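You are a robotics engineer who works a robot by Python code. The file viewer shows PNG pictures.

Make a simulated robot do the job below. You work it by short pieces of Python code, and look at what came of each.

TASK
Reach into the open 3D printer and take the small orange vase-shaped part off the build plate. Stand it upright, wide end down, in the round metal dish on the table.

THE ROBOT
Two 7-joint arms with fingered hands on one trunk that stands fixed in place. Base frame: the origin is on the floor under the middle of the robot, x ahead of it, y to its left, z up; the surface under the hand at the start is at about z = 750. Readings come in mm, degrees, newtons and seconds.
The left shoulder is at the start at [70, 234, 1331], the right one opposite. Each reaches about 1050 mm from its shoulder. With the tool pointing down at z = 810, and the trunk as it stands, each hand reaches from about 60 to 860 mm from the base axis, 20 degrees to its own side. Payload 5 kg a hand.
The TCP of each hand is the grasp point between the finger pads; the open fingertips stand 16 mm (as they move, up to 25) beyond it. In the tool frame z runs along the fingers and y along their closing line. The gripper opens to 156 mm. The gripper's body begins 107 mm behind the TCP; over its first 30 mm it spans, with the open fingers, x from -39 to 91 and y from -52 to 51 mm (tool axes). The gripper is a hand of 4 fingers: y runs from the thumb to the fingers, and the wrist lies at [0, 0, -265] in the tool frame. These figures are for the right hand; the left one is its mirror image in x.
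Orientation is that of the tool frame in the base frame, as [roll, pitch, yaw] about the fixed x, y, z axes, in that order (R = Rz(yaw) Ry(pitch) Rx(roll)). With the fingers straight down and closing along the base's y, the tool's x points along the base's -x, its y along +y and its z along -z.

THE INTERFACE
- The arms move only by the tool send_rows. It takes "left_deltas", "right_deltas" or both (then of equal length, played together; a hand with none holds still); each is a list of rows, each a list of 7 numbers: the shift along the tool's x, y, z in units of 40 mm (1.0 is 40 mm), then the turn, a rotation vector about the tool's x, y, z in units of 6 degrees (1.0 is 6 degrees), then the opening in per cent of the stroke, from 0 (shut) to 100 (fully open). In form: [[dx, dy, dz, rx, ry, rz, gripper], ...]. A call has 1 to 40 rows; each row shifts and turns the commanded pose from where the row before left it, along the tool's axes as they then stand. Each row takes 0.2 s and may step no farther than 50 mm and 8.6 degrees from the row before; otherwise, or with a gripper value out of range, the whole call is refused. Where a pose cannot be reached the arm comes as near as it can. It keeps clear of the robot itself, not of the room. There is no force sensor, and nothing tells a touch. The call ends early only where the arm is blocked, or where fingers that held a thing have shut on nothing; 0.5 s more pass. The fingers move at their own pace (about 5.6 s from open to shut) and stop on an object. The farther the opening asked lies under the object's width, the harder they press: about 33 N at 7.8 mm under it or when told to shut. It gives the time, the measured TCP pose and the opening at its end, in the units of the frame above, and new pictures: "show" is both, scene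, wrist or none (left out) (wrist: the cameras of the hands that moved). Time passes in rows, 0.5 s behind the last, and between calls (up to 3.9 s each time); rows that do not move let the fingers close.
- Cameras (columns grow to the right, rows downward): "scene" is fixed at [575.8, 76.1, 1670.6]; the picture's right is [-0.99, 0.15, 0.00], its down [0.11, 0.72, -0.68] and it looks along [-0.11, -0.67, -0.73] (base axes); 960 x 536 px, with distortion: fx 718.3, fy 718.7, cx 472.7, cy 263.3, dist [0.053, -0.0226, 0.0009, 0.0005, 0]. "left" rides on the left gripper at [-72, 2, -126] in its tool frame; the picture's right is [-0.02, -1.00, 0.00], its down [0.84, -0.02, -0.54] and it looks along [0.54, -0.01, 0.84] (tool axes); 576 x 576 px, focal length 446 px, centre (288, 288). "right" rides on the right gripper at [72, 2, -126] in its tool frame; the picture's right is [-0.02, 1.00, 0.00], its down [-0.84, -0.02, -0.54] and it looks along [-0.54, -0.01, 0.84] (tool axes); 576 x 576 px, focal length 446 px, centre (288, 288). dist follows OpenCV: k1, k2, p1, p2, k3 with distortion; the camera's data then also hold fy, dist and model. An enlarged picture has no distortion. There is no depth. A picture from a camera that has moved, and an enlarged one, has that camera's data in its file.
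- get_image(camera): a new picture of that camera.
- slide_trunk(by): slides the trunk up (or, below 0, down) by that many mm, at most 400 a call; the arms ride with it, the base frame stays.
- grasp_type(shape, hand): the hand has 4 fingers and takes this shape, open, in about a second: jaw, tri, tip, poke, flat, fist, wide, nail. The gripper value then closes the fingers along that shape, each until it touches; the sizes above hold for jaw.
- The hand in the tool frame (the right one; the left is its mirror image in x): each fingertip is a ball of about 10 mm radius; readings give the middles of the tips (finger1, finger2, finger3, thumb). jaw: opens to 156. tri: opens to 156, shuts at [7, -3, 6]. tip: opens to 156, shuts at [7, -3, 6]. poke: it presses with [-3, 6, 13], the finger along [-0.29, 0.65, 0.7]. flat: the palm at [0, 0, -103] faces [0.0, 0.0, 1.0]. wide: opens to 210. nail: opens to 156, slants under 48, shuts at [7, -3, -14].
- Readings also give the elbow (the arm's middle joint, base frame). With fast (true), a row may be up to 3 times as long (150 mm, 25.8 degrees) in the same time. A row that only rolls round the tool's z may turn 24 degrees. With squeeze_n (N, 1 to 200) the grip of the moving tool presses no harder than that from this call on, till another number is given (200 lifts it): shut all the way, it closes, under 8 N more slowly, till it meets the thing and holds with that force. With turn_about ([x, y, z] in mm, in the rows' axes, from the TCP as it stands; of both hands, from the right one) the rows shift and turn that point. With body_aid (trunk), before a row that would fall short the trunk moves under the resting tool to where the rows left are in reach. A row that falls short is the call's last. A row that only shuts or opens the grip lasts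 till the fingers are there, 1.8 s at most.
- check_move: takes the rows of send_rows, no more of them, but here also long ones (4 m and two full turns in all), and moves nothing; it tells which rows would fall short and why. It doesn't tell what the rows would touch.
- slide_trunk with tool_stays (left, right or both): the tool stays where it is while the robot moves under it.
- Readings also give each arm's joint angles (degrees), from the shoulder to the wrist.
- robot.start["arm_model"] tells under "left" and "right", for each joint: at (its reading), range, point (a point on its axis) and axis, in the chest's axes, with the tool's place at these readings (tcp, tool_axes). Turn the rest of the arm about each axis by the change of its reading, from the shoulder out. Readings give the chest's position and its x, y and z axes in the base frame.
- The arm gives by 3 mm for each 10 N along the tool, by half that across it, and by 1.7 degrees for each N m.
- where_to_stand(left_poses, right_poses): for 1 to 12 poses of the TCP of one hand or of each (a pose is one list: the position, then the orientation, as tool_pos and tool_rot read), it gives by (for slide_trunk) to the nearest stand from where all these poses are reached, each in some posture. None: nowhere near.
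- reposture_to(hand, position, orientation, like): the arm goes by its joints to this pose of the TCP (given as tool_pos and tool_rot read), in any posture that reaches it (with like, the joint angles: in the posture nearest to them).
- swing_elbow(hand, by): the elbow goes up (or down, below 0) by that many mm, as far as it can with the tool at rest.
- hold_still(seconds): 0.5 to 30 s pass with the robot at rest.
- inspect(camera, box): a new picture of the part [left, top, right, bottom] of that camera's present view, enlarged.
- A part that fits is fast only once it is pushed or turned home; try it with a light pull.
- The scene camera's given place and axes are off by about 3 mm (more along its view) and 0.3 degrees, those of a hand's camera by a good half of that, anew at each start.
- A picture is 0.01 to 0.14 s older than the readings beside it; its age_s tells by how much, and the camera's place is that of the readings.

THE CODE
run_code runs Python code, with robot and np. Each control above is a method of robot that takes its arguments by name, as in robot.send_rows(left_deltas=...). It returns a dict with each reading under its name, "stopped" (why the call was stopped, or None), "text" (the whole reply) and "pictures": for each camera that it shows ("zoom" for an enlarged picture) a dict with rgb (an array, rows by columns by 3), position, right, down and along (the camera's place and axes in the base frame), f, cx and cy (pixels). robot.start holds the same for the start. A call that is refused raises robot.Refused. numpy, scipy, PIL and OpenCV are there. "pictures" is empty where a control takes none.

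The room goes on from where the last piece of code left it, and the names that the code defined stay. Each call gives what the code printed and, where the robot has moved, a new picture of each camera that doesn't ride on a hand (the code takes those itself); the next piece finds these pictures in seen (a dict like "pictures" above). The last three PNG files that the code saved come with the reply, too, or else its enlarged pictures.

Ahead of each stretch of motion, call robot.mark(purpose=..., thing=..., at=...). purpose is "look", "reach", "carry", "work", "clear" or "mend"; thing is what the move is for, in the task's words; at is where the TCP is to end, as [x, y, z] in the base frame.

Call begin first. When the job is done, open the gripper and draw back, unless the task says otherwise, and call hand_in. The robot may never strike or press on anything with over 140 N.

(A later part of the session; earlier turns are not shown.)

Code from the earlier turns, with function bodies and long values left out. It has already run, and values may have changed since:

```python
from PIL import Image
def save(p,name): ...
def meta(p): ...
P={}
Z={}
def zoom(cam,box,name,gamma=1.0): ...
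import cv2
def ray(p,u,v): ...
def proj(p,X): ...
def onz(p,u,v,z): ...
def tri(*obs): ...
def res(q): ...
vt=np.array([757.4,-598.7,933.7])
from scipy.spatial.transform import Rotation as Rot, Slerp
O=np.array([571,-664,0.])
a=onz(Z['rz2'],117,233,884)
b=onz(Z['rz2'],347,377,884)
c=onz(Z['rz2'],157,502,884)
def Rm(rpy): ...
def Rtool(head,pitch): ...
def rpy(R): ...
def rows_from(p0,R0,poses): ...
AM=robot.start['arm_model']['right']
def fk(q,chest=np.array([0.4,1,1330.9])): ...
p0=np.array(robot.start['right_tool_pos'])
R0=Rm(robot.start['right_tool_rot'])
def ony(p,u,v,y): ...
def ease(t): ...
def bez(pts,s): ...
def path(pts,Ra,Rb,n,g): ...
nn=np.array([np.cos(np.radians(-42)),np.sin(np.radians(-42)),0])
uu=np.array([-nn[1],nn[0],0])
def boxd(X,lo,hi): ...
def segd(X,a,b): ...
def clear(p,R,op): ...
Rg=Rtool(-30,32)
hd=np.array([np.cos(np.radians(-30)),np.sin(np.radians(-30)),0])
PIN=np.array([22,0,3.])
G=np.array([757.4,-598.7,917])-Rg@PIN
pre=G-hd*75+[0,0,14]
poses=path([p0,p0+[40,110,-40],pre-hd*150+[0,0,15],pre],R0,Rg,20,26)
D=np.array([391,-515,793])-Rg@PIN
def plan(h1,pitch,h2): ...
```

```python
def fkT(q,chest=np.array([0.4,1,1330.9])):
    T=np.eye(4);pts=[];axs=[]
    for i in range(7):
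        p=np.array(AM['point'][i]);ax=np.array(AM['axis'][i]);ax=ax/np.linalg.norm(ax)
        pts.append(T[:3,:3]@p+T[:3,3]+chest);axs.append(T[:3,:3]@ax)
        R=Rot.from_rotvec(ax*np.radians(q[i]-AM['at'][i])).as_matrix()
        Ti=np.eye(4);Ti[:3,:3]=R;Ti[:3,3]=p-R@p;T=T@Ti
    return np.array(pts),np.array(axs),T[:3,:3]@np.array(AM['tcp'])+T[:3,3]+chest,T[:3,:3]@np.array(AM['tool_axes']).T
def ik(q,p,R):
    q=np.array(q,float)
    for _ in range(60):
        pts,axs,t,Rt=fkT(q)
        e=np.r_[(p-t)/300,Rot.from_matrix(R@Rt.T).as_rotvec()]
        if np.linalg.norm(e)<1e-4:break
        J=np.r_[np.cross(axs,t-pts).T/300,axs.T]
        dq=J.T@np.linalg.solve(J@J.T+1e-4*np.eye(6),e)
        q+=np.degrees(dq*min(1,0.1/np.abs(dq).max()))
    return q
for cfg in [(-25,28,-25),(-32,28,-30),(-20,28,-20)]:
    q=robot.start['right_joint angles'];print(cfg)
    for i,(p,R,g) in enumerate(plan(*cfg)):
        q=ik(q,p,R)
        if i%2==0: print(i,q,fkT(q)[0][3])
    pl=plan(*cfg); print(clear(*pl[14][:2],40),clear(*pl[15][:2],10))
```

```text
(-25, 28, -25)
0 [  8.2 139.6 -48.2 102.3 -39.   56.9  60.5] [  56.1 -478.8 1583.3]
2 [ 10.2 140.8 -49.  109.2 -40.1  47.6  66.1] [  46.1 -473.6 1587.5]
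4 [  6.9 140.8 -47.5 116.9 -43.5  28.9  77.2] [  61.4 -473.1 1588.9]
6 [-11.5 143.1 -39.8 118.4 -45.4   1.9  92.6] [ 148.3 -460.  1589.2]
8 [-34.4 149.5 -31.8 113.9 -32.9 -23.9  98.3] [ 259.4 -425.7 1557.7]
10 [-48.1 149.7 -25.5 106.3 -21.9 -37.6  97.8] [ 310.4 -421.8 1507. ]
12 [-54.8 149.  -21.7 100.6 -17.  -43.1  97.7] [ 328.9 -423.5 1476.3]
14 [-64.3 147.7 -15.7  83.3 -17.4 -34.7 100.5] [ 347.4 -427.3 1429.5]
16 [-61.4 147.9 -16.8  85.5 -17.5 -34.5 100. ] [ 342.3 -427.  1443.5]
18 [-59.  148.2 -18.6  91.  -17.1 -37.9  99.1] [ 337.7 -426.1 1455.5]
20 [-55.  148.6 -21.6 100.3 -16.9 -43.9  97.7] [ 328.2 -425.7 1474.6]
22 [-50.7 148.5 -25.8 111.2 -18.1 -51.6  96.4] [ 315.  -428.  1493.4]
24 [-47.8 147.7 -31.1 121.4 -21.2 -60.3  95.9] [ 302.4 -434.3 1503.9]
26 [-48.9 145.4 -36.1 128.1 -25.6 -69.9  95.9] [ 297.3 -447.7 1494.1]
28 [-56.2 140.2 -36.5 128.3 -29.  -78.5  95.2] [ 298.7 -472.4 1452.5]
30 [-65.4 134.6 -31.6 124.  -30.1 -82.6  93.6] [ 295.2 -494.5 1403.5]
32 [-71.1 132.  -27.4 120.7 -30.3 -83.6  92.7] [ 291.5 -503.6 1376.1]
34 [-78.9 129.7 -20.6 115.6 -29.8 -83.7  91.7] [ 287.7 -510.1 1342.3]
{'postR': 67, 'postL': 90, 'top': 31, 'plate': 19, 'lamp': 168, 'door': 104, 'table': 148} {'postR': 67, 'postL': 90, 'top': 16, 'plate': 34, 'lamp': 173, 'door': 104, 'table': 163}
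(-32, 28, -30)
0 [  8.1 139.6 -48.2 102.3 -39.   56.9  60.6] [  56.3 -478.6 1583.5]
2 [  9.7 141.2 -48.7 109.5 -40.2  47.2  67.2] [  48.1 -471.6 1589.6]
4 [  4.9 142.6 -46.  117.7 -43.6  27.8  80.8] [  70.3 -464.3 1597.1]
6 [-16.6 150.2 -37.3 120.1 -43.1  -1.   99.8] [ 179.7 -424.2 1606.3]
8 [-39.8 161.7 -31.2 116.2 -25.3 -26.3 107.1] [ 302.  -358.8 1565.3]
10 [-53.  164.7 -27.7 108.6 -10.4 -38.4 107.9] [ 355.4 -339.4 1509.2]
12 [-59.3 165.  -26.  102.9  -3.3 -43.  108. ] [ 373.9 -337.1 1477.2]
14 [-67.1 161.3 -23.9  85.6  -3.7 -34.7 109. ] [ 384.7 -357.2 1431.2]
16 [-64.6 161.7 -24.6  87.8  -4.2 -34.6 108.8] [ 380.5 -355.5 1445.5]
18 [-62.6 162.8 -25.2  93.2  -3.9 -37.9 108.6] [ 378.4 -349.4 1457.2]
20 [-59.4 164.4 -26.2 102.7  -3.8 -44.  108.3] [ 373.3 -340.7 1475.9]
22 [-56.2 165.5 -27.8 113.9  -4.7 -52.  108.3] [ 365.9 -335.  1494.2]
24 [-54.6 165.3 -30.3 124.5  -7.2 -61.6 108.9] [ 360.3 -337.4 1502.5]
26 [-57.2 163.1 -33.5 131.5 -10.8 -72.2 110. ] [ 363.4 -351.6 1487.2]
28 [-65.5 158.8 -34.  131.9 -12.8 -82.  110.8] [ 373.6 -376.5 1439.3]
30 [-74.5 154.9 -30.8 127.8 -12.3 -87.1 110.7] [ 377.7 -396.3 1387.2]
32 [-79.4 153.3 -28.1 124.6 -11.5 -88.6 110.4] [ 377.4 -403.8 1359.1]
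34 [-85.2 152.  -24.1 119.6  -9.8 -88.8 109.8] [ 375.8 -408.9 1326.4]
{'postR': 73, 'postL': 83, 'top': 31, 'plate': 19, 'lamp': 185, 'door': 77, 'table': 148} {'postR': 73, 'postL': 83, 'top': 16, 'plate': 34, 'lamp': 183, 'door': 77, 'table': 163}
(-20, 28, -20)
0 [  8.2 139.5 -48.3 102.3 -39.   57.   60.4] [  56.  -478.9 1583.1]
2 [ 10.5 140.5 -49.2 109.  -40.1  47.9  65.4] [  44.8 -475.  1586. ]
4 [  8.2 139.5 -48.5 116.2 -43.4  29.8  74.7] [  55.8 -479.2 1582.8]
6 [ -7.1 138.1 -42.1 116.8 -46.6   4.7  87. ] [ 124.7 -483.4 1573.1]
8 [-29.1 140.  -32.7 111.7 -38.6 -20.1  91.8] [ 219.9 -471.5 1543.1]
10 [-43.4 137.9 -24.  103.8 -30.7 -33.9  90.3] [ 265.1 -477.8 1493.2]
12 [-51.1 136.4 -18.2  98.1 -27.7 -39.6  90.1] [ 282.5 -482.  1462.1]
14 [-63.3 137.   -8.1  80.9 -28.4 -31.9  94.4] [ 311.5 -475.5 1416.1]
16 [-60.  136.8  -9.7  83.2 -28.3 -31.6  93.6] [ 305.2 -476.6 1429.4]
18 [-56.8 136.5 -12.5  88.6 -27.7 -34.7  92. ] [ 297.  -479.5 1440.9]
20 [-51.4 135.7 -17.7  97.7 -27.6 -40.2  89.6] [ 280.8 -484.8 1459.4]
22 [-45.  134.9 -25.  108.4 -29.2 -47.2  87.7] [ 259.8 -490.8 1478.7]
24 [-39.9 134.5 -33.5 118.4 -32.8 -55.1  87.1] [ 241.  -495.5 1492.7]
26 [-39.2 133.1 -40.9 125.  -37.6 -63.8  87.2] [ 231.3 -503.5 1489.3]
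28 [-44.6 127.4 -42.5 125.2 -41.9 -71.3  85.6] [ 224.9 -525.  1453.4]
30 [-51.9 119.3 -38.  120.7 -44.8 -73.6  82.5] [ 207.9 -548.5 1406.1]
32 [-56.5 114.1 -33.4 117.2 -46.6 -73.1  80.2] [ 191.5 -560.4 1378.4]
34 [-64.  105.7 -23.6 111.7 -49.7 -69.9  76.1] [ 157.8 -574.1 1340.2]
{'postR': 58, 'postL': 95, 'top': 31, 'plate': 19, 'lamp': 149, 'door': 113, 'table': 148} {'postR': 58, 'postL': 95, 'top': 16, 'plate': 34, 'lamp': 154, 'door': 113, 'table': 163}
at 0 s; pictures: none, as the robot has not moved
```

```python
def path2(pts,hp0,hp1,n,g,k=1,kp=1):
    ss=np.linspace(0,1,400); X=np.array([bez(pts,s) for s in ss]); L=np.r_[0,np.cumsum(np.linalg.norm(np.diff(X,axis=0),axis=1))]
    out=[]
    for i in range(1,n+1):
        e=ease(i/n); ep=1-(1-e)**kp
        out.append((bez(pts,np.interp(e*L[-1],L,ss)),Rtool(hp0[0]+(hp1[0]-hp0[0])*e**k,hp0[1]+(hp1[1]-hp0[1])*ep),g))
    return out
def plan(h1,pitch,h2,k,kp):
    Rg=Rtool(h1,pitch); Rd=Rtool(h2,pitch); hd=np.array([np.cos(np.radians(h1)),np.sin(np.radians(h1)),0])
    G=np.array([757.4,-598.7,917])-Rg@PIN; pre=G-hd*75+[0,0,14]; D=np.array([391,-515,793])-Rd@PIN
    a=path2([p0,p0+[40,110,-40],pre-hd*150+[0,0,15],pre],(0,90),(h1,pitch),20,26,k,kp)
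    L=G+[0,0,12]
    b=path([L,L-hd*220,D+[30,0,170],D+[0,0,30]],Rg,Rd,16,26)
    return a+[(G,Rg,26),(L,Rg,26)]+b+[(D,Rd,26),(D-Rd[:,2]*60+[0,0,30],Rd,26)]
for k,kp in ((1,1),(2,1),(2,1.4),(3,1.4)):
  for h1 in (-20,-25,-30,-35,-42):
        t=robot.check_move(right_deltas=rows_from(p0,R0,plan(h1,27,-25,k,kp)))['text'].split('\n')[0]
        print(k,kp,h1,t[:160])
pl=plan(-27,27,-25,2,1.4)
for i,(q,R,g) in enumerate(pl): print(q,clear(q,R,max(40,156-28*0.2*i)))
print(np.linalg.norm(np.array(rows_from(p0,R0,pl[:20]))[:,3:6],axis=1).max()*6)
```

```text
1 1 -20 every row is in reach
1 1 -25 every row is in reach
1 1 -30 every row is in reach
1 1 -35 every row is in reach
1 1 -42 right hand would fall short: row 17, 18, 19, 20, 21, 22, 23, 24, 25, 26, 27, 28, 29, 30, 31, 32, 33, 34, 35, 36, 37, 38, 39, 40 (row 17: joint 5, 7 at its end (
2 1 -20 every row is in reach
2 1 -25 every row is in reach
2 1 -30 every row is in reach
2 1 -35 every row is in reach
2 1 -42 every row is in reach
2 1.4 -20 every row is in reach
2 1.4 -25 every row is in reach
2 1.4 -30 every row is in reach
2 1.4 -35 every row is in reach
2 1.4 -42 every row is in reach
3 1.4 -20 every row is in reach
3 1.4 -25 every row is in reach
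3 1.4 -30 every row is in reach
3 1.4 -35 every row is in reach
3 1.4 -42 every row is in reach
[ 403.9 -623.6 1114.7] {'postR': 106, 'postL': 364, 'top': 91, 'plate': 292, 'lamp': 55, 'door': 241, 'table': 341}
[ 406.3 -617.5 1112.3] {'postR': 110, 'postL': 363, 'top': 94, 'plate': 288, 'lamp': 60, 'door': 237, 'table': 337}
[ 410.8 -607.7 1108. ] {'postR': 115, 'postL': 357, 'top': 99, 'plate': 281, 'lamp': 68, 'door': 228, 'table': 332}
[ 417.7 -595.2 1101.4] {'postR': 115, 'postL': 347, 'top': 106, 'plate': 271, 'lamp': 77, 'door': 217, 'table': 324}
[ 427.6 -580.9 1092.3] {'postR': 106, 'postL': 334, 'top': 96, 'plate': 259, 'lamp': 86, 'door': 202, 'table': 314}
[ 440.8 -566.3 1080.6] {'postR': 96, 'postL': 318, 'top': 87, 'plate': 244, 'lamp': 97, 'door': 186, 'table': 300}
[ 457.6 -552.8 1066.5] {'postR': 87, 'postL': 299, 'top': 82, 'plate': 227, 'lamp': 106, 'door': 170, 'table': 284}
[ 477.6 -541.5 1050.8] {'postR': 78, 'postL': 277, 'top': 80, 'plate': 208, 'lamp': 112, 'door': 155, 'table': 267}
[ 500.4 -533.3 1034.2] {'postR': 70, 'postL': 252, 'top': 79, 'plate': 188, 'lamp': 115, 'door': 142, 'table': 249}
[ 525.2 -528.5 1017.8] {'postR': 60, 'postL': 227, 'top': 80, 'plate': 167, 'lamp': 121, 'door': 131, 'table': 231}
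[ 551.  -527.2 1002.5] {'postR': 53, 'postL': 201, 'top': 79, 'plate': 144, 'lamp': 128, 'door': 123, 'table': 215}
[ 576.9 -528.9  988.9] {'postR': 51, 'postL': 176, 'top': 77, 'plate': 121, 'lamp': 134, 'door': 118, 'table': 200}
[ 602.  -533.1  977.5] {'postR': 54, 'postL': 155, 'top': 77, 'plate': 98, 'lamp': 135, 'door': 115, 'table': 188}
[ 625.4 -539.1  968.6] {'postR': 54, 'postL': 137, 'top': 79, 'plate': 78, 'lamp': 137, 'door': 110, 'table': 179}
[ 646.3 -545.9  962. ] {'postR': 49, 'postL': 125, 'top': 81, 'plate': 61, 'lamp': 141, 'door': 106, 'table': 172}
[ 664.1 -552.8  957.5] {'postR': 48, 'postL': 118, 'top': 72, 'plate': 48, 'lamp': 145, 'door': 104, 'table': 167}
[ 678.4 -558.9  954.7] {'postR': 50, 'postL': 116, 'top': 64, 'plate': 39, 'lamp': 149, 'door': 100, 'table': 164}
[ 688.7 -563.8  953. ] {'postR': 52, 'postL': 116, 'top': 58, 'plate': 35, 'lamp': 153, 'door': 94, 'table': 163}
[ 695.  -566.9  952.2] {'postR': 52, 'postL': 113, 'top': 54, 'plate': 33, 'lamp': 155, 'door': 91, 'table': 162}
[ 697.1 -568.   952. ] {'postR': 52, 'postL': 112, 'top': 52, 'plate': 33, 'lamp': 156, 'door': 90, 'table': 162}
[ 763.9 -602.   938. ] {'postR': 69, 'postL': 88, 'top': 32, 'plate': 19, 'lamp': 175, 'door': 96, 'table': 148}
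[ 763.9 -602.   950. ] {'postR': 69, 'postL': 88, 'top': 20, 'plate': 31, 'lamp': 178, 'door': 96, 'table': 160}
[ 760.2 -600.1  950. ] {'postR': 68, 'postL': 89, 'top': 20, 'plate': 31, 'lamp': 177, 'door': 96, 'table': 160}
[ 749.2 -594.7  950. ] {'postR': 64, 'postL': 93, 'top': 21, 'plate': 31, 'lamp': 173, 'door': 95, 'table': 160}
[ 731.1 -586.1  950.3] {'postR': 58, 'postL': 99, 'top': 27, 'plate': 31, 'lamp': 165, 'door': 94, 'table': 160}
[ 706.4 -575.2  950.8] {'postR': 50, 'postL': 109, 'top': 43, 'plate': 31, 'lamp': 156, 'door': 94, 'table': 160}
[ 676.  -563.1  951.7] {'postR': 47, 'postL': 128, 'top': 68, 'plate': 38, 'lamp': 147, 'door': 95, 'table': 161}
[ 640.7 -550.7  952.8] {'postR': 54, 'postL': 149, 'top': 97, 'plate': 62, 'lamp': 143, 'door': 97, 'table': 162}
[ 601.7 -539.2  953.6] {'postR': 70, 'postL': 174, 'top': 114, 'plate': 93, 'lamp': 140, 'door': 102, 'table': 163}
[ 560.6 -529.7  953. ] {'postR': 79, 'postL': 206, 'top': 138, 'plate': 127, 'lamp': 143, 'door': 115, 'table': 163}
[ 519.1 -522.7  949.5] {'postR': 101, 'postL': 242, 'top': 158, 'plate': 156, 'lamp': 153, 'door': 126, 'table': 159}
[ 479.7 -518.6  940.7] {'postR': 129, 'postL': 279, 'top': 185, 'plate': 182, 'lamp': 155, 'door': 138, 'table': 150}
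[ 446.2 -517.2  924.3] {'postR': 155, 'postL': 311, 'top': 214, 'plate': 204, 'lamp': 162, 'door': 149, 'table': 134}
[ 422.5 -517.3  901.7] {'postR': 172, 'postL': 334, 'top': 242, 'plate': 219, 'lamp': 172, 'door': 158, 'table': 111}
[ 408.8 -517.8  878.6] {'postR': 183, 'postL': 348, 'top': 267, 'plate': 229, 'lamp': 183, 'door': 165, 'table': 88}
[ 401.7 -518.   859.9] {'postR': 188, 'postL': 355, 'top': 285, 'plate': 235, 'lamp': 192, 'door': 168, 'table': 70}
[ 398.5 -518.1  848. ] {'postR': 191, 'postL': 358, 'top': 296, 'plate': 238, 'lamp': 198, 'door': 170, 'table': 58}
[ 397.6 -518.1  844. ] {'postR': 192, 'postL': 359, 'top': 299, 'plate': 239, 'lamp': 201, 'door': 170, 'table': 54}
[ 397.6 -518.1  814. ] {'postR': 192, 'postL': 359, 'top': 324, 'plate': 241, 'lamp': 216, 'door': 170, 'table': 24}
[ 349.2 -495.5  871.2] {'postR': 245, 'postL': 403, 'top': 315, 'plate': 292, 'lamp': 229, 'door': 177, 'table': 81}
5.764566912597332
at 0 s; pictures: scene
```

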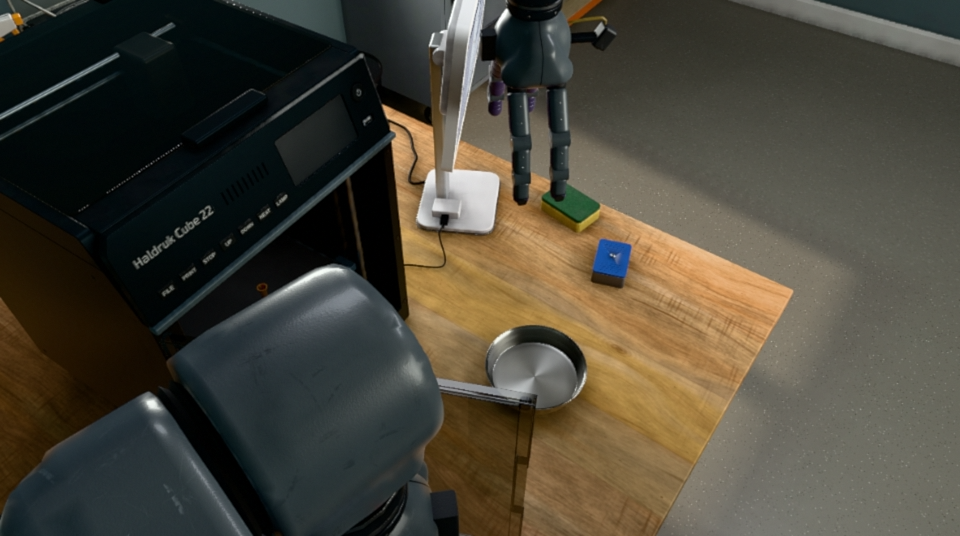

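```python
H1,PT=-27,28
Rg=Rtool(H1,PT); hd=np.array([np.cos(np.radians(H1)),np.sin(np.radians(H1)),0])
G=np.array([757.4,-598.7,917])-Rg@PIN; pre=G-hd*75+[0,0,14]
poses=path2([p0,p0+[40,115,-40],pre-hd*150+[0,10,15],pre],(0,90),(H1,PT),20,26,2,1.4)
robot.mark(purpose="reach",thing="small orange vase-shaped part",at=[float(v) for v in pre])
r=robot.send_rows(right_deltas=rows_from(p0,R0,poses),show='wrist')
print(r['text']); print(pre,rpy(Rg))
P['r1']=r['pictures']['right']
def saveg(p,name,g=0.6): Image.fromarray((255*(p['rgb']/255.)**g).astype(np.uint8)).save(name)
saveg(P['r1'],'r1.png'); print(proj(P['r1'],[vt,[vt[0],vt[1],884]]))
```

```text
time: 4.4
left_tool_pos: [612.0, -82.1, 1169.3]
left_tool_rot: [180.0, 0.0, 179.9]
left_opening: 155.7
left_shape: jaw
left_fingertips: [[-21.6, 88.1, 5.9], [21.4, 88.1, 5.5], [21.6, -87.8, 6.0], [-21.3, -88.2, 6.3]]
left_joint angles: [86.6, 12.4, -70.6, 71.3, -99.5, 106.5, -32.9]
left_elbow: [418.2, 279.2, 1320.5]
right_tool_pos: [697.8, -570.3, 952.6]
right_tool_rot: [179.6, 62.1, 152.7]
right_opening: 40.0
right_shape: jaw
right_fingertips: [[21.8, 28.1, 6.0], [-22.7, 29.2, 5.2], [-21.5, -29.6, 5.8], [21.9, -30.4, 5.8]]
right_joint angles: [-52.7, 130.9, -10.3, 100.8, -12.4, -43.7, 73.6]
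right_elbow: [270.6, -502.3, 1439.6]
right joints allow a turn about the tool's z of: [130.0, -260.0]
trunk travel left (down, up): [-716.0, 224.0]
chest position: [0.6, -1.1, 1329.0]
chest axes: [[1.0, 0.0, -0.0003], [0.0, 1.0, 0.0002], [0.0003, -0.0002, 1.0]]
[ 697.4 -568.1  951.8] [180.  62. 153.]
[[292.7 223. ]
 [290.1 115. ]]
at 4 s; pictures: scene, r1.png
```

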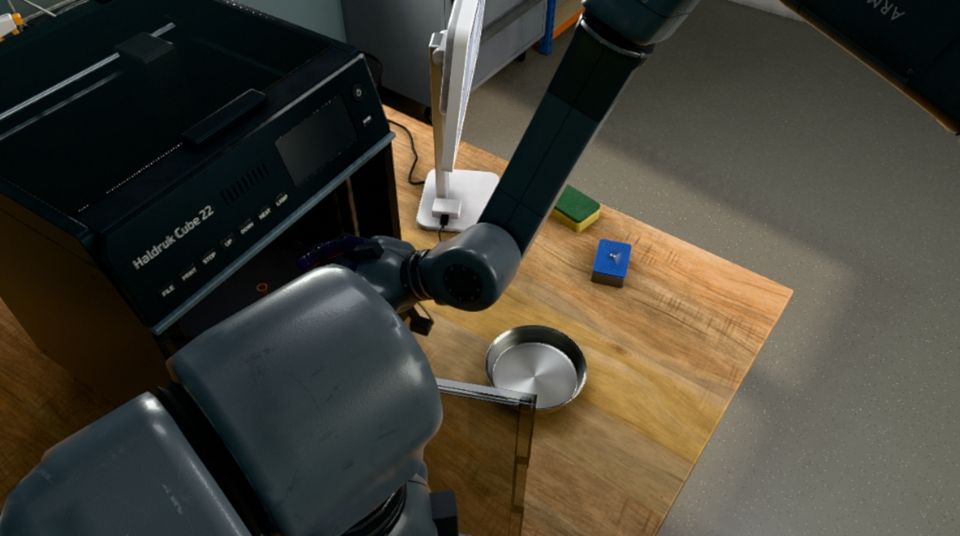

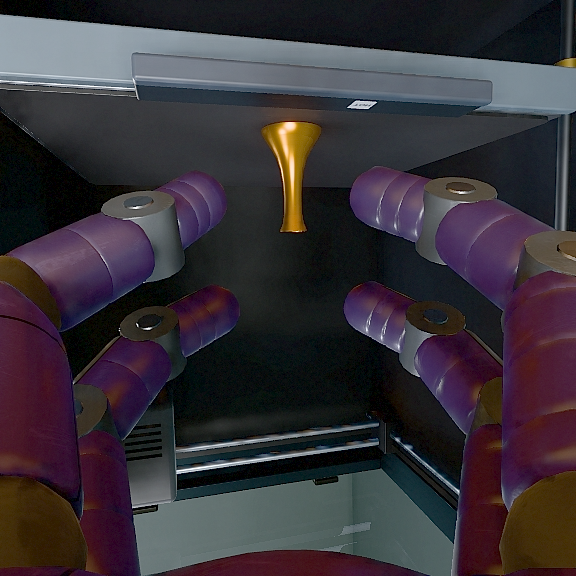

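```python
S1=r
zoom('right',[222,108,362,248],'r1z',0.7)
zoom('right',[150,130,430,410],'r1f',0.5)
pt=np.array(r['right_tool_pos']);Rt=Rm(r['right_tool_rot'])
tips=[pt+Rt@np.array(t) for t in r['right_fingertips']]
im=(255*(Z['r1f']['rgb']/255.)**0.5).astype(np.uint8).copy()
for t in tips:
    uv=proj(Z['r1f'],t)[0]; rad=10*Z['r1f']['f']/((t-Z['r1f']['position'])@Z['r1f']['along'])
    cv2.circle(im,(int(round(uv[0])),int(round(uv[1]))),int(round(rad)),(0,255,0),1)
Image.fromarray(im).save('r1f.png')
print('cam in tool',Rt.T@(np.array(Z['r1z']['position'])-pt))
rgb=Z['r1z']['rgb'].astype(int); m=(rgb[...,0]-rgb[...,2]>35)&(rgb[...,1]>rgb[...,2]+10)
for v in range(40,530,15):
    xs=np.where(m[v,120:450])[0]+120
    if len(xs): print(v,xs.min(),xs.max(),(xs.min()+xs.max())/2,xs.max()-xs.min())
```

```text
r1z (576, 576, 3) {'position': [567.5, -501.7, 945.7], 'right': [0.4653, 0.8848, 0.025], 'down': [-0.0896, 0.019, 0.9958], 'along': [0.8806, -0.4655, 0.0881], 'f': 1834.0, 'cx': 271.5, 'cy': 740.6, 'age_s': 0.034}
r1f (576, 576, 3) {'position': [567.5, -501.7, 945.7], 'right': [0.4653, 0.8848, 0.025], 'down': [-0.0896, 0.019, 0.9958], 'along': [0.8806, -0.4655, 0.0881], 'f': 917.0, 'cx': 283.9, 'cy': 325.0, 'age_s': 0.034}
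cam in tool [  75.     2.1 -126.9]
40 243 287 265.0 44
55 216 368 292.0 152
70 184 397 290.5 213
85 164 407 285.5 243
100 162 406 284.0 244
115 166 399 282.5 233
130 175 391 283.0 216
145 185 382 283.5 197
160 196 372 284.0 176
175 206 364 285.0 158
190 214 357 285.5 143
205 222 349 285.5 127
220 229 344 286.5 115
235 234 340 287.0 106
250 239 336 287.5 97
265 243 333 288.0 90
280 246 331 288.5 85
295 248 329 288.5 81
310 251 328 289.5 77
325 252 327 289.5 75
340 253 326 289.5 73
355 255 325 290.0 70
370 256 325 290.5 69
385 256 326 291.0 70
400 256 326 291.0 70
415 256 327 291.5 71
430 256 328 292.0 72
445 254 331 292.5 77
460 253 333 293.0 80
475 251 336 293.5 85
490 245 343 294.0 98
505 240 348 294.0 108
at 4 s; pictures: r1z.png, r1f.png
```

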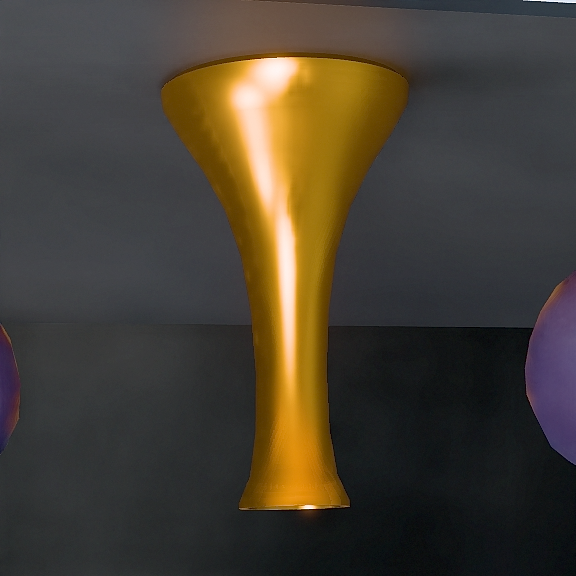

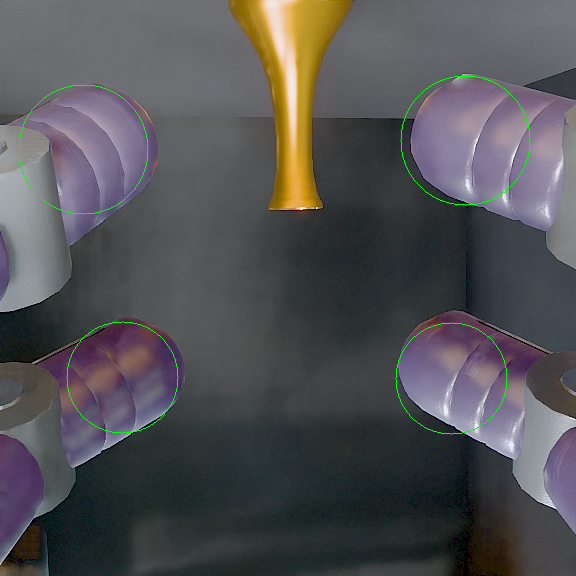

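```python
top,e=tri((Z['rz1'],300.5,404.5),(Z['r1z'],294.3,507)); print('top hand-hand',top,e)
print('top all',tri((Z['rz1'],300.5,404.5),(Z['r1z'],294.3,507),(Z['sz4'],464.5,270)))
base,e=tri((Z['rz1'],286.5,197),(Z['r1z'],285,88)); print('base',base,e)
print('hot',tri((Z['rz1'],505,121),(P['r1'],363,104.5)))
for v in (88,300,340,385,430,507):
    o,d=ray(Z['r1z'],291,v); t=((top-o)[:2]@d[:2])/(d[:2]@d[:2]); print(v,o+t*d)
print('scale',Z['r1z']['f']/((top-Z['r1z']['position'])@Z['r1z']['along']))
print('cam0 in tool',R0.T@(np.array(P['right']['position'])-p0))
zoom('scene',[220,200,480,345],'sz5',0.45)
print(proj(Z['sz5'],tips))
```

```text
top hand-hand [ 753.9 -597.8  936.9] [1.3, 1.3]
top all (array([ 756.6, -598.1,  936.1]), [1.9, 1.6, 1.0])
base [ 754.  -597.8  890.4] [1.5, 1.5]
hot (array([ 730.9, -556.3,  892.4]), [1.6, 1.6])
88 [ 754.7 -596.1  891.4]
300 [ 754.4 -596.6  914.6]
340 [ 754.4 -596.7  919. ]
385 [ 754.3 -596.8  924. ]
430 [ 754.3 -596.9  929.1]
507 [ 754.2 -597.1  937.7]
scale 8.815328524750907
cam0 in tool [  74.9    2.  -124.4]
sz5 (538, 960, 3) {'position': [575.8, 76.1, 1670.6], 'right': [-0.9879, 0.155, 0.0], 'down': [0.1136, 0.7243, -0.68], 'along': [-0.1054, -0.6718, -0.7332], 'f': 2665.9, 'cx': 932.6, 'cy': 234.8, 'age_s': 0.051}
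[[298.3 431.2]
 [224.3 347.1]
 [304.  231.4]
 [372.5 313.5]]
at 4 s; pictures: sz5.png
```

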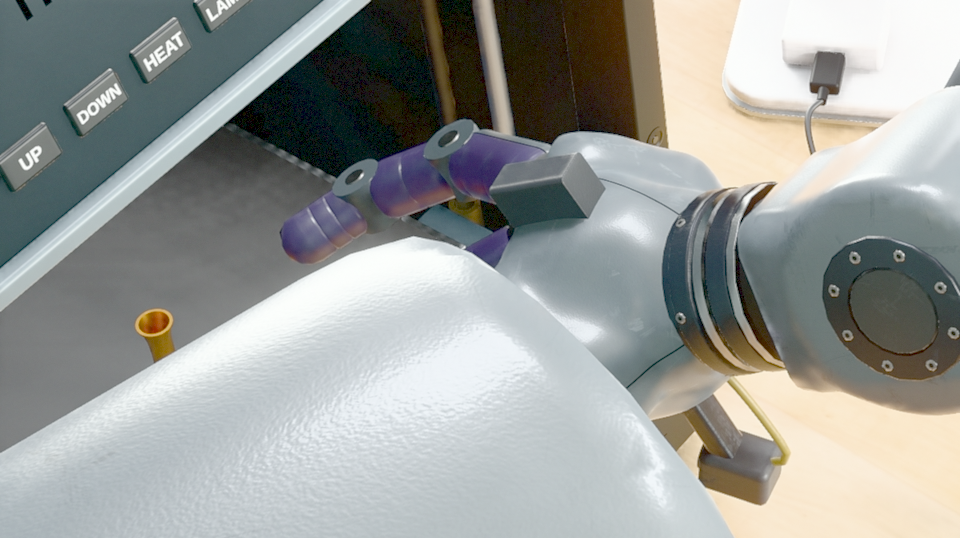

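```python
PIN=np.array([22,0,5.3])
neck=np.array([755.0,-597.1,923.5])
G=neck-Rt@PIN
poses=path([pt,pt+hd*25+[0,0,-6],G-hd*20,G],Rt,Rt,8,16)
print(G,clear(G,Rt,25),clear(G+[0,0,10],Rt,10))
robot.mark(purpose="reach",thing="small orange vase-shaped part",at=[float(v) for v in G])
r=robot.send_rows(right_deltas=rows_from(pt,Rt,poses),show='wrist')
def rep(r): print(r['stopped'],{k:r[k] for k in r if k.startswith('right') or k in('time','chest position')})
rep(r); S2=r
P['r2']=r['pictures']['right']; saveg(P['r2'],'r2.png')
zoom('right',[180,50,400,270],'r2z',0.7)
zoom('scene',[200,200,460,345],'sz6',0.45);
```

```text
[ 760.  -599.7  945.4] {'postR': 68, 'postL': 89, 'top': 23, 'plate': 26, 'lamp': 177, 'door': 96, 'table': 155} {'postR': 68, 'postL': 89, 'top': 13, 'plate': 36, 'lamp': 179, 'door': 96, 'table': 165}
None {'time': 6.4, 'right_tool_pos': [760.4, -598.3, 943.7], 'right_tool_rot': [179.6, 62.1, 152.7], 'right_opening': 23.9, 'right_shape': 'jaw', 'right_fingertips': [[22.0, 22.7, 5.8], [-21.4, 22.1, 5.1], [-22.3, -22.5, 5.8], [22.0, -21.3, 5.7]], 'right_joint angles': [-62.1, 133.1, -2.8, 86.7, -11.2, -35.7, 75.8], 'right_elbow': [298.0, -493.2, 1414.5], "right joints allow a turn about the tool's z of": [110.0, -260.0], 'chest position': [0.5, -1.2, 1329.4]}
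r2z (576, 576, 3) {'position': [630.2, -531.0, 939.3], 'right': [0.4643, 0.8853, 0.0253], 'down': [-0.0909, 0.0191, 0.9957], 'along': [0.881, -0.4646, 0.0893], 'f': 1167.1, 'cx': 282.8, 'cy': 623.1, 'age_s': 0.033}
sz6 (538, 960, 3) {'position': [575.8, 76.1, 1670.6], 'right': [-0.9879, 0.155, 0.0], 'down': [0.1136, 0.7243, -0.68], 'along': [-0.1054, -0.6718, -0.7332], 'f': 2665.9, 'cx': 1006.2, 'cy': 234.8, 'age_s': 0.049}
at 6 s; pictures: scene, r2.png, r2z.png, sz6.png
```

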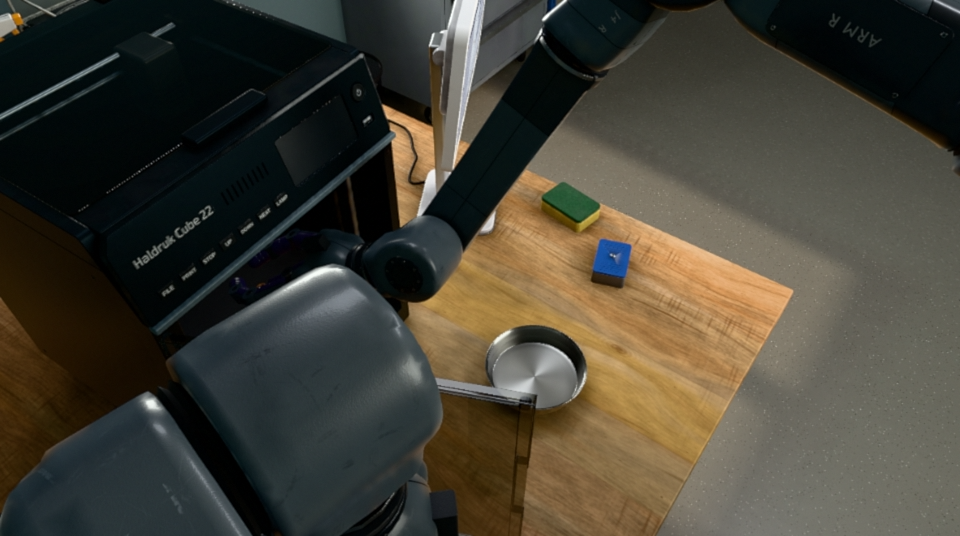

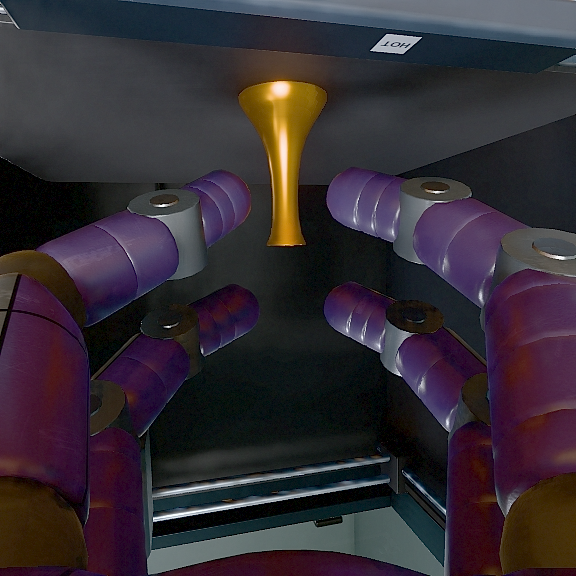

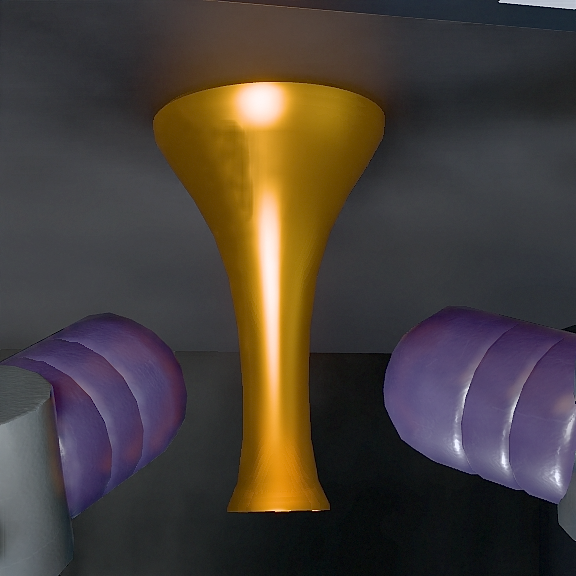

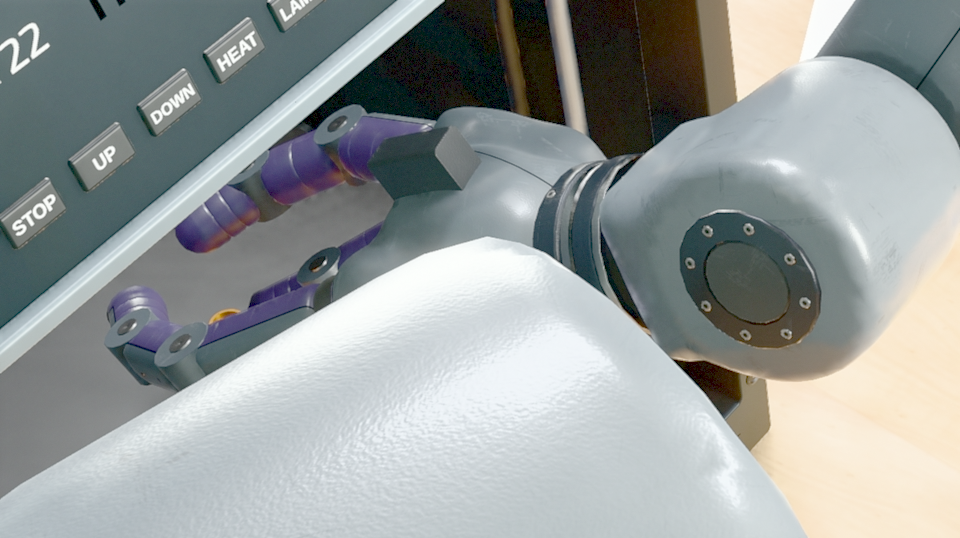

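```python
def widths(p,v0,v1,u0,u1):
    rgb=p['rgb'].astype(float); s=(rgb[...,0]-rgb[...,2])
    out=[]
    for v in range(v0,v1):
        row=s[v,u0:u1]; xs=np.where(row>28)[0]
        if len(xs)<20: continue
        a,b=xs.min(),xs.max()
        if a<8 or b>len(row)-9: continue
        def edge(i,sg):
            seg=row[i-6:i+7][::sg]; lo=np.median(seg[:3]);hi=np.median(seg[-3:]); f=np.clip((seg-lo)/(hi-lo+1e-6),0,1); return i+sg*(6.5-f.sum())
        out.append((v,edge(a,1)+u0,edge(b,-1)+u0))
    return np.array(out)
zoom('right',[228,60,338,170],'r2a',0.7); zoom('right',[238,170,334,266],'r2b',0.7)
np.set_printoptions(precision=2,suppress=True)
for n,a in (('r1z',(84,110,130,440)),('r2z',(116,140,120,420)),('r2a',(180,225,20,560))):
    w=widths(Z[n],*a); d=w[:,2]-w[:,1]; print(n,np.round(d[::2],1),np.sort(d)[-5:].mean()/Z[n]['f'])
w=widths(Z['rz1'],185,215,180,390); d=w[:,2]-w[:,1]; a0=np.sort(d)[-8:].mean()/Z['rz1']['f']; print(a0,a0*((base-Z['rz1']['position'])@Z['rz1']['along']))
print(tri((Z['r2z'],279,510.5),(Z['sz4'],464.5,270)),tri((Z['r2z'],279,510.5),(Z['rz1'],300.5,404.5)))
pt2=np.array(S2['right_tool_pos']);Rt2=Rm(S2['right_tool_rot'])
tips2=[pt2+Rt2@np.array(t) for t in S2['right_fingertips']]
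print(np.array(tips2),[(t-Z['r2z']['position'])@Z['r2z']['along'] for t in tips2])
zoom('scene',[220,245,300,305],'sz7',0.45)
im=(255*(Z['sz7']['rgb']/255.)**0.45).astype(np.uint8).copy()
for t in tips2:
    uv=proj(Z['sz7'],t)[0]; rad=10*Z['sz7']['f']/((t-Z['sz7']['position'])@Z['sz7']['along'])
    cv2.circle(im,(int(round(uv[0])),int(round(uv[1]))),int(round(rad)),(0,255,0),1)
Image.fromarray(im).save('sz7.png')
```

```text
r2a (576, 576, 3) {'position': [630.2, -531.0, 939.3], 'right': [0.4643, 0.8853, 0.0253], 'down': [-0.0909, 0.0191, 0.9957], 'along': [0.881, -0.4646, 0.0893], 'f': 2334.1, 'cx': 314.2, 'cy': 1193.9, 'age_s': 0.033}
r2b (576, 576, 3) {'position': [630.2, -531.0, 939.3], 'right': [0.4643, 0.8853, 0.0253], 'down': [-0.0909, 0.0191, 0.9957], 'along': [0.881, -0.4646, 0.0893], 'f': 2674.5, 'cx': 300.0, 'cy': 708.0, 'age_s': 0.033}
r1z [243.7 244.6 245.8 246.6 246.6 246.5 246.1 245.8 245.2 244.7 243.9 242.8
 241.2] 0.13444057804546725
r2z [229.7 230.1 230.6 230.8 230.8 230.5 230.  229.4 229.  228.3 227.  226.1] 0.19775595146044708
r2a [459.4 460.5 461.3 461.7 462.2 462.3 462.2 461.9 461.7 461.6 461.1 461.1
 460.5 459.9 459.6 459.3 458.7 457.8 457.5 456.6 455.1 454.  452.7] 0.19807143268964855
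0.05381038962318294 28.232334724548373
(array([ 756.83, -597.17,  937.87]), [0.8, 0.8]) (array([ 753.46, -597.59,  937.4 ]), [1.6, 1.6])
[[ 766.11 -575.66  921.62]
 [ 783.33 -585.23  960.3 ]
 [ 764.05 -625.46  960.62]
 [ 746.09 -614.84  921.52]] [np.float64(138.9076870113721), np.float64(161.9808943515053), np.float64(163.71087506868398), np.float64(139.46776120482866)]
sz7 (538, 960, 3) {'position': [575.8, 76.1, 1670.6], 'right': [-0.9879, 0.155, 0.0], 'down': [0.1136, 0.7243, -0.68], 'along': [-0.1054, -0.6718, -0.7332], 'f': 6457.4, 'cx': 2383.3, 'cy': 164.3, 'age_s': 0.049}
at 6 s; pictures: r2a.png, r2b.png, sz7.png
```

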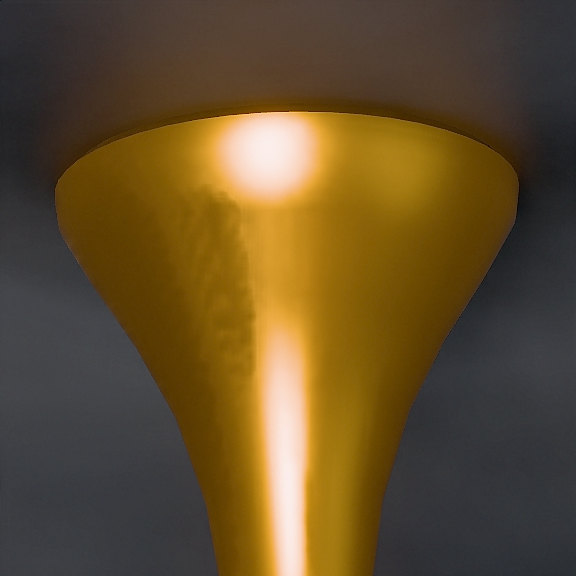

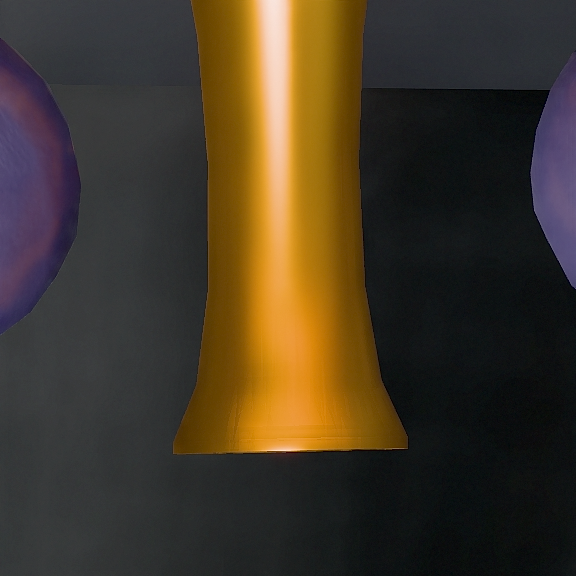

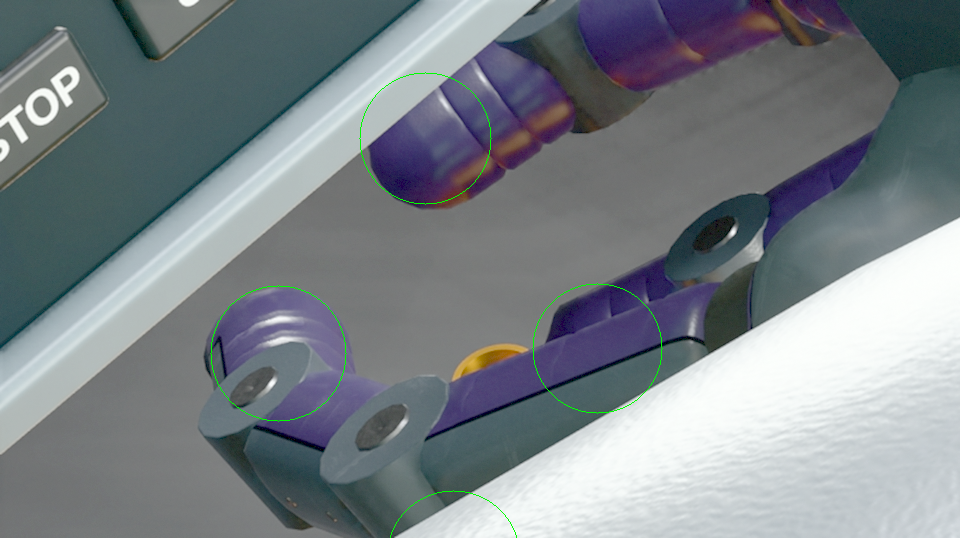

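```python
d=Rt2.T@(hd*2.6)+np.array([0,-1.0,0])
robot.mark(purpose="reach",thing="small orange vase-shaped part",at=[float(v) for v in pt2+Rt2@d])
rows=[[*map(float,d/40),0,0,0,13],[0,0,0,0,0,0,0]]
r=robot.send_rows(right_deltas=rows,squeeze_n=7.5,show='wrist'); rep(r); S3=r
P['r3']=r['pictures']['right']; saveg(P['r3'],'r3.png')
zoom('right',[180,50,400,270],'r3z',0.7);
```

```text
None {'time': 8.2, 'right_tool_pos': [760.7, -600.7, 944.1], 'right_tool_rot': [179.6, 62.1, 152.7], 'right_opening': 0.0, 'right_shape': 'jaw', 'right_fingertips': [[22.1, 6.5, 4.8], [-21.7, 6.9, 5.4], [-22.4, -7.5, 4.5], [22.2, -7.1, 5.2]], 'right_joint angles': [-62.3, 132.9, -2.7, 86.2, -11.4, -35.4, 75.9], 'right_elbow': [295.7, -491.4, 1413.1], "right joints allow a turn about the tool's z of": [110.0, -260.0], 'chest position': [0.4, -1.2, 1329.4]}
r3z (576, 576, 3) {'position': [631.5, -532.4, 938.4], 'right': [0.4638, 0.8856, 0.0243], 'down': [-0.0896, 0.0196, 0.9958], 'along': [0.8814, -0.4641, 0.0885], 'f': 1167.1, 'cx': 282.8, 'cy': 623.1, 'age_s': 0.041}
at 8 s; pictures: scene, r3.png, r3z.png
```

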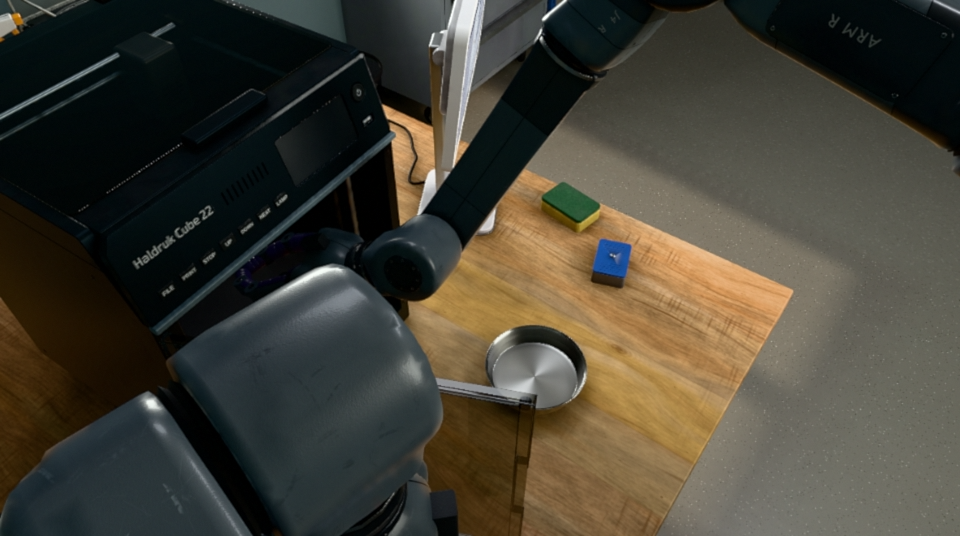

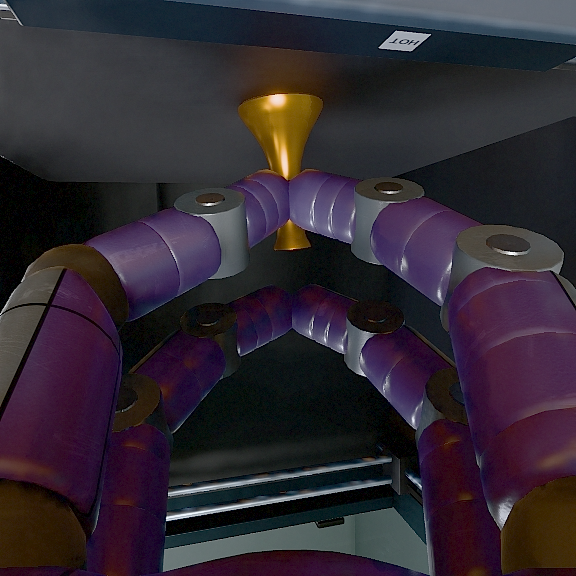

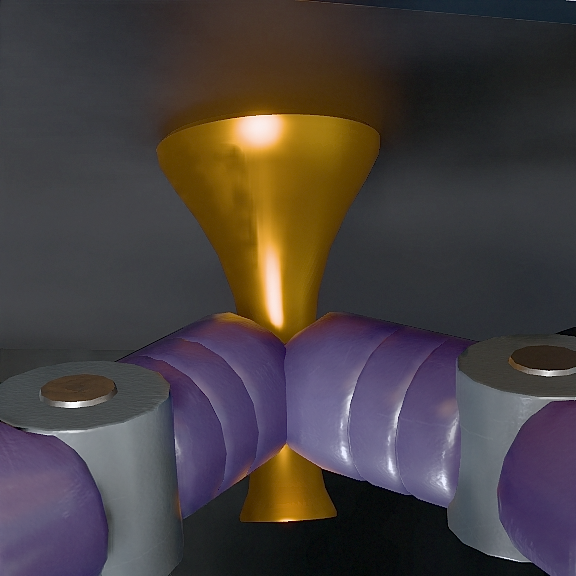

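```python
zoom('right',[228,70,338,180],'r3a',0.7); zoom('right',[238,170,334,266],'r3b',0.7)
zoom('scene',[220,255,300,315],'sz8',0.45)
```

```text
r3a (576, 576, 3) {'position': [631.5, -532.4, 938.4], 'right': [0.4638, 0.8856, 0.0243], 'down': [-0.0896, 0.0196, 0.9958], 'along': [0.8814, -0.4641, 0.0885], 'f': 2334.1, 'cx': 314.2, 'cy': 1141.5, 'age_s': 0.041}
r3b (576, 576, 3) {'position': [631.5, -532.4, 938.4], 'right': [0.4638, 0.8856, 0.0243], 'down': [-0.0896, 0.0196, 0.9958], 'along': [0.8814, -0.4641, 0.0885], 'f': 2674.5, 'cx': 300.0, 'cy': 708.0, 'age_s': 0.041}
sz8 (538, 960, 3) {'position': [575.8, 76.1, 1670.6], 'right': [-0.9879, 0.155, 0.0], 'down': [0.1136, 0.7243, -0.68], 'along': [-0.1054, -0.6718, -0.7332], 'f': 6457.4, 'cx': 2383.3, 'cy': 74.9, 'age_s': 0.024}
at 8 s; pictures: r3a.png, r3b.png, sz8.png
```

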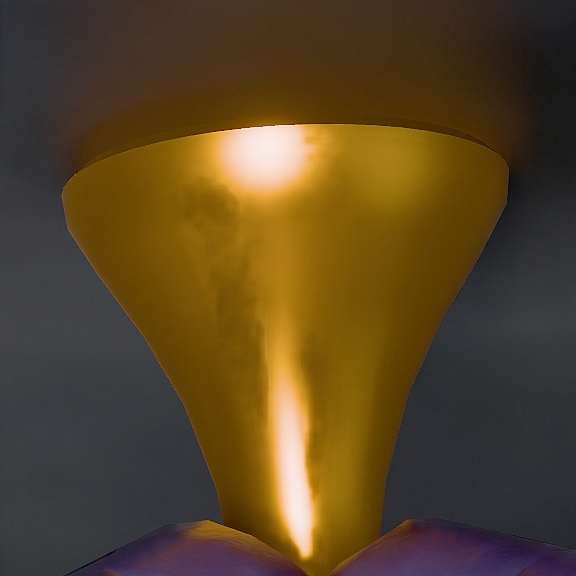

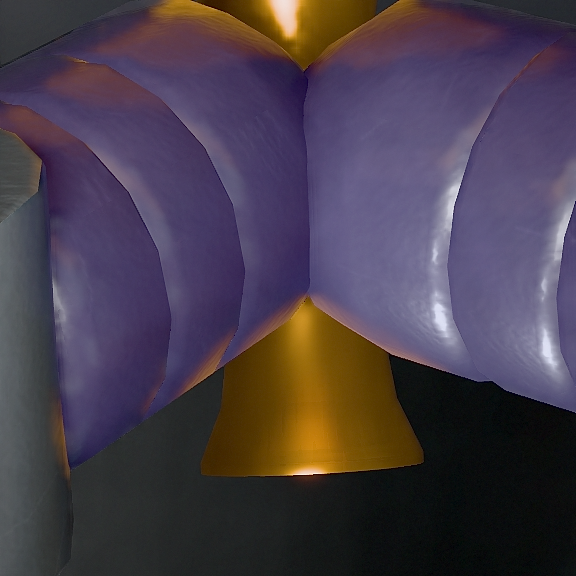

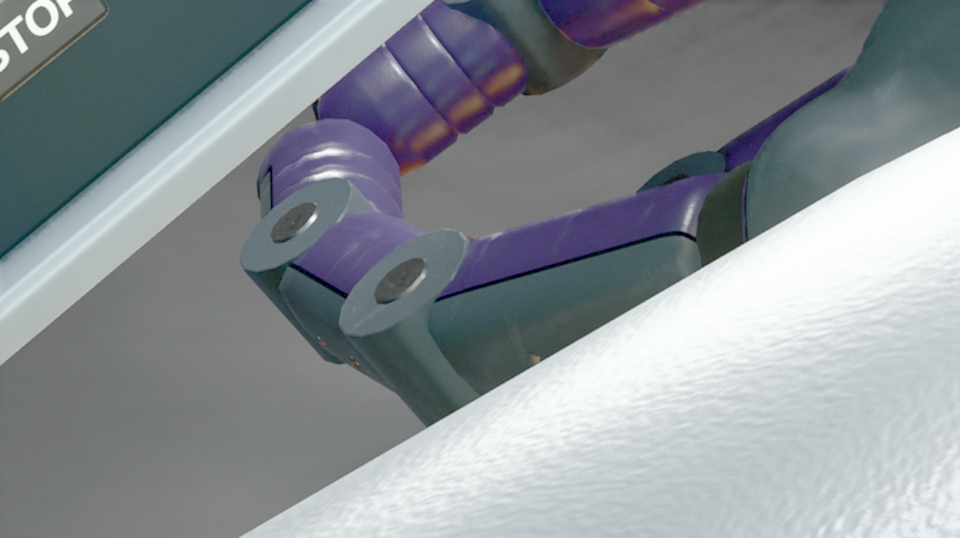

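```python
pt3=np.array(S3['right_tool_pos']);Rt3=Rm(S3['right_tool_rot'])
d=Rt3.T@(hd*8.6+np.array([0,0,1.0]))+np.array([0,-1.3,0])
robot.mark(purpose="mend",thing="small orange vase-shaped part",at=[float(v) for v in pt3+Rt3@d])
rows=[[0,0,0,0,0,0,11]]+[[*map(float,d/40*f),0,0,0,11] for f in (0.3,0.4,0.3)]
r=robot.send_rows(right_deltas=rows,show='wrist'); rep(r); S4=r
P['r4']=r['pictures']['right']
zoom('right',[228,55,338,165],'r4a',0.7)
zoom('right',[180,50,400,270],'r4z',0.7)
zoom('scene',[220,255,300,315],'sz9',0.45)
w=widths(Z['r4a'],160,250,10,570); d_=w[:,2]-w[:,1]; i=np.argsort(d_)[-7:]; print(d_[i].mean(),w[i,0].mean(),w[i,1:].mean())
```

```text
None {'time': 10.3, 'right_tool_pos': [767.6, -605.6, 945.3], 'right_tool_rot': [179.6, 62.1, 152.7], 'right_opening': 16.5, 'right_shape': 'jaw', 'right_fingertips': [[21.7, 18.1, 5.9], [-22.0, 18.2, 5.6], [-21.6, -17.9, 6.2], [22.4, -17.9, 5.8]], 'right_joint angles': [-63.1, 133.0, -1.9, 84.5, -11.5, -34.2, 76.0], 'right_elbow': [297.0, -489.6, 1411.0], "right joints allow a turn about the tool's z of": [110.0, -260.0], 'chest position': [0.5, -1.1, 1329.4]}
r4a (576, 576, 3) {'position': [638.5, -537.0, 940.4], 'right': [0.4639, 0.8856, 0.023], 'down': [-0.0894, 0.021, 0.9958], 'along': [0.8813, -0.4641, 0.089], 'f': 2334.1, 'cx': 314.2, 'cy': 1220.1, 'age_s': 0.049}
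r4z (576, 576, 3) {'position': [638.5, -537.0, 940.4], 'right': [0.4639, 0.8856, 0.023], 'down': [-0.0894, 0.021, 0.9958], 'along': [0.8813, -0.4641, 0.089], 'f': 1167.1, 'cx': 282.8, 'cy': 623.1, 'age_s': 0.049}
sz9 (538, 960, 3) {'position': [575.8, 76.1, 1670.6], 'right': [-0.9879, 0.155, 0.0], 'down': [0.1136, 0.7243, -0.68], 'along': [-0.1054, -0.6718, -0.7332], 'f': 6457.4, 'cx': 2383.3, 'cy': 74.9, 'age_s': 0.032}
472.3183795340245 179.0 282.2752258559558
at 10 s; pictures: scene, r4a.png, r4z.png, sz9.png
```

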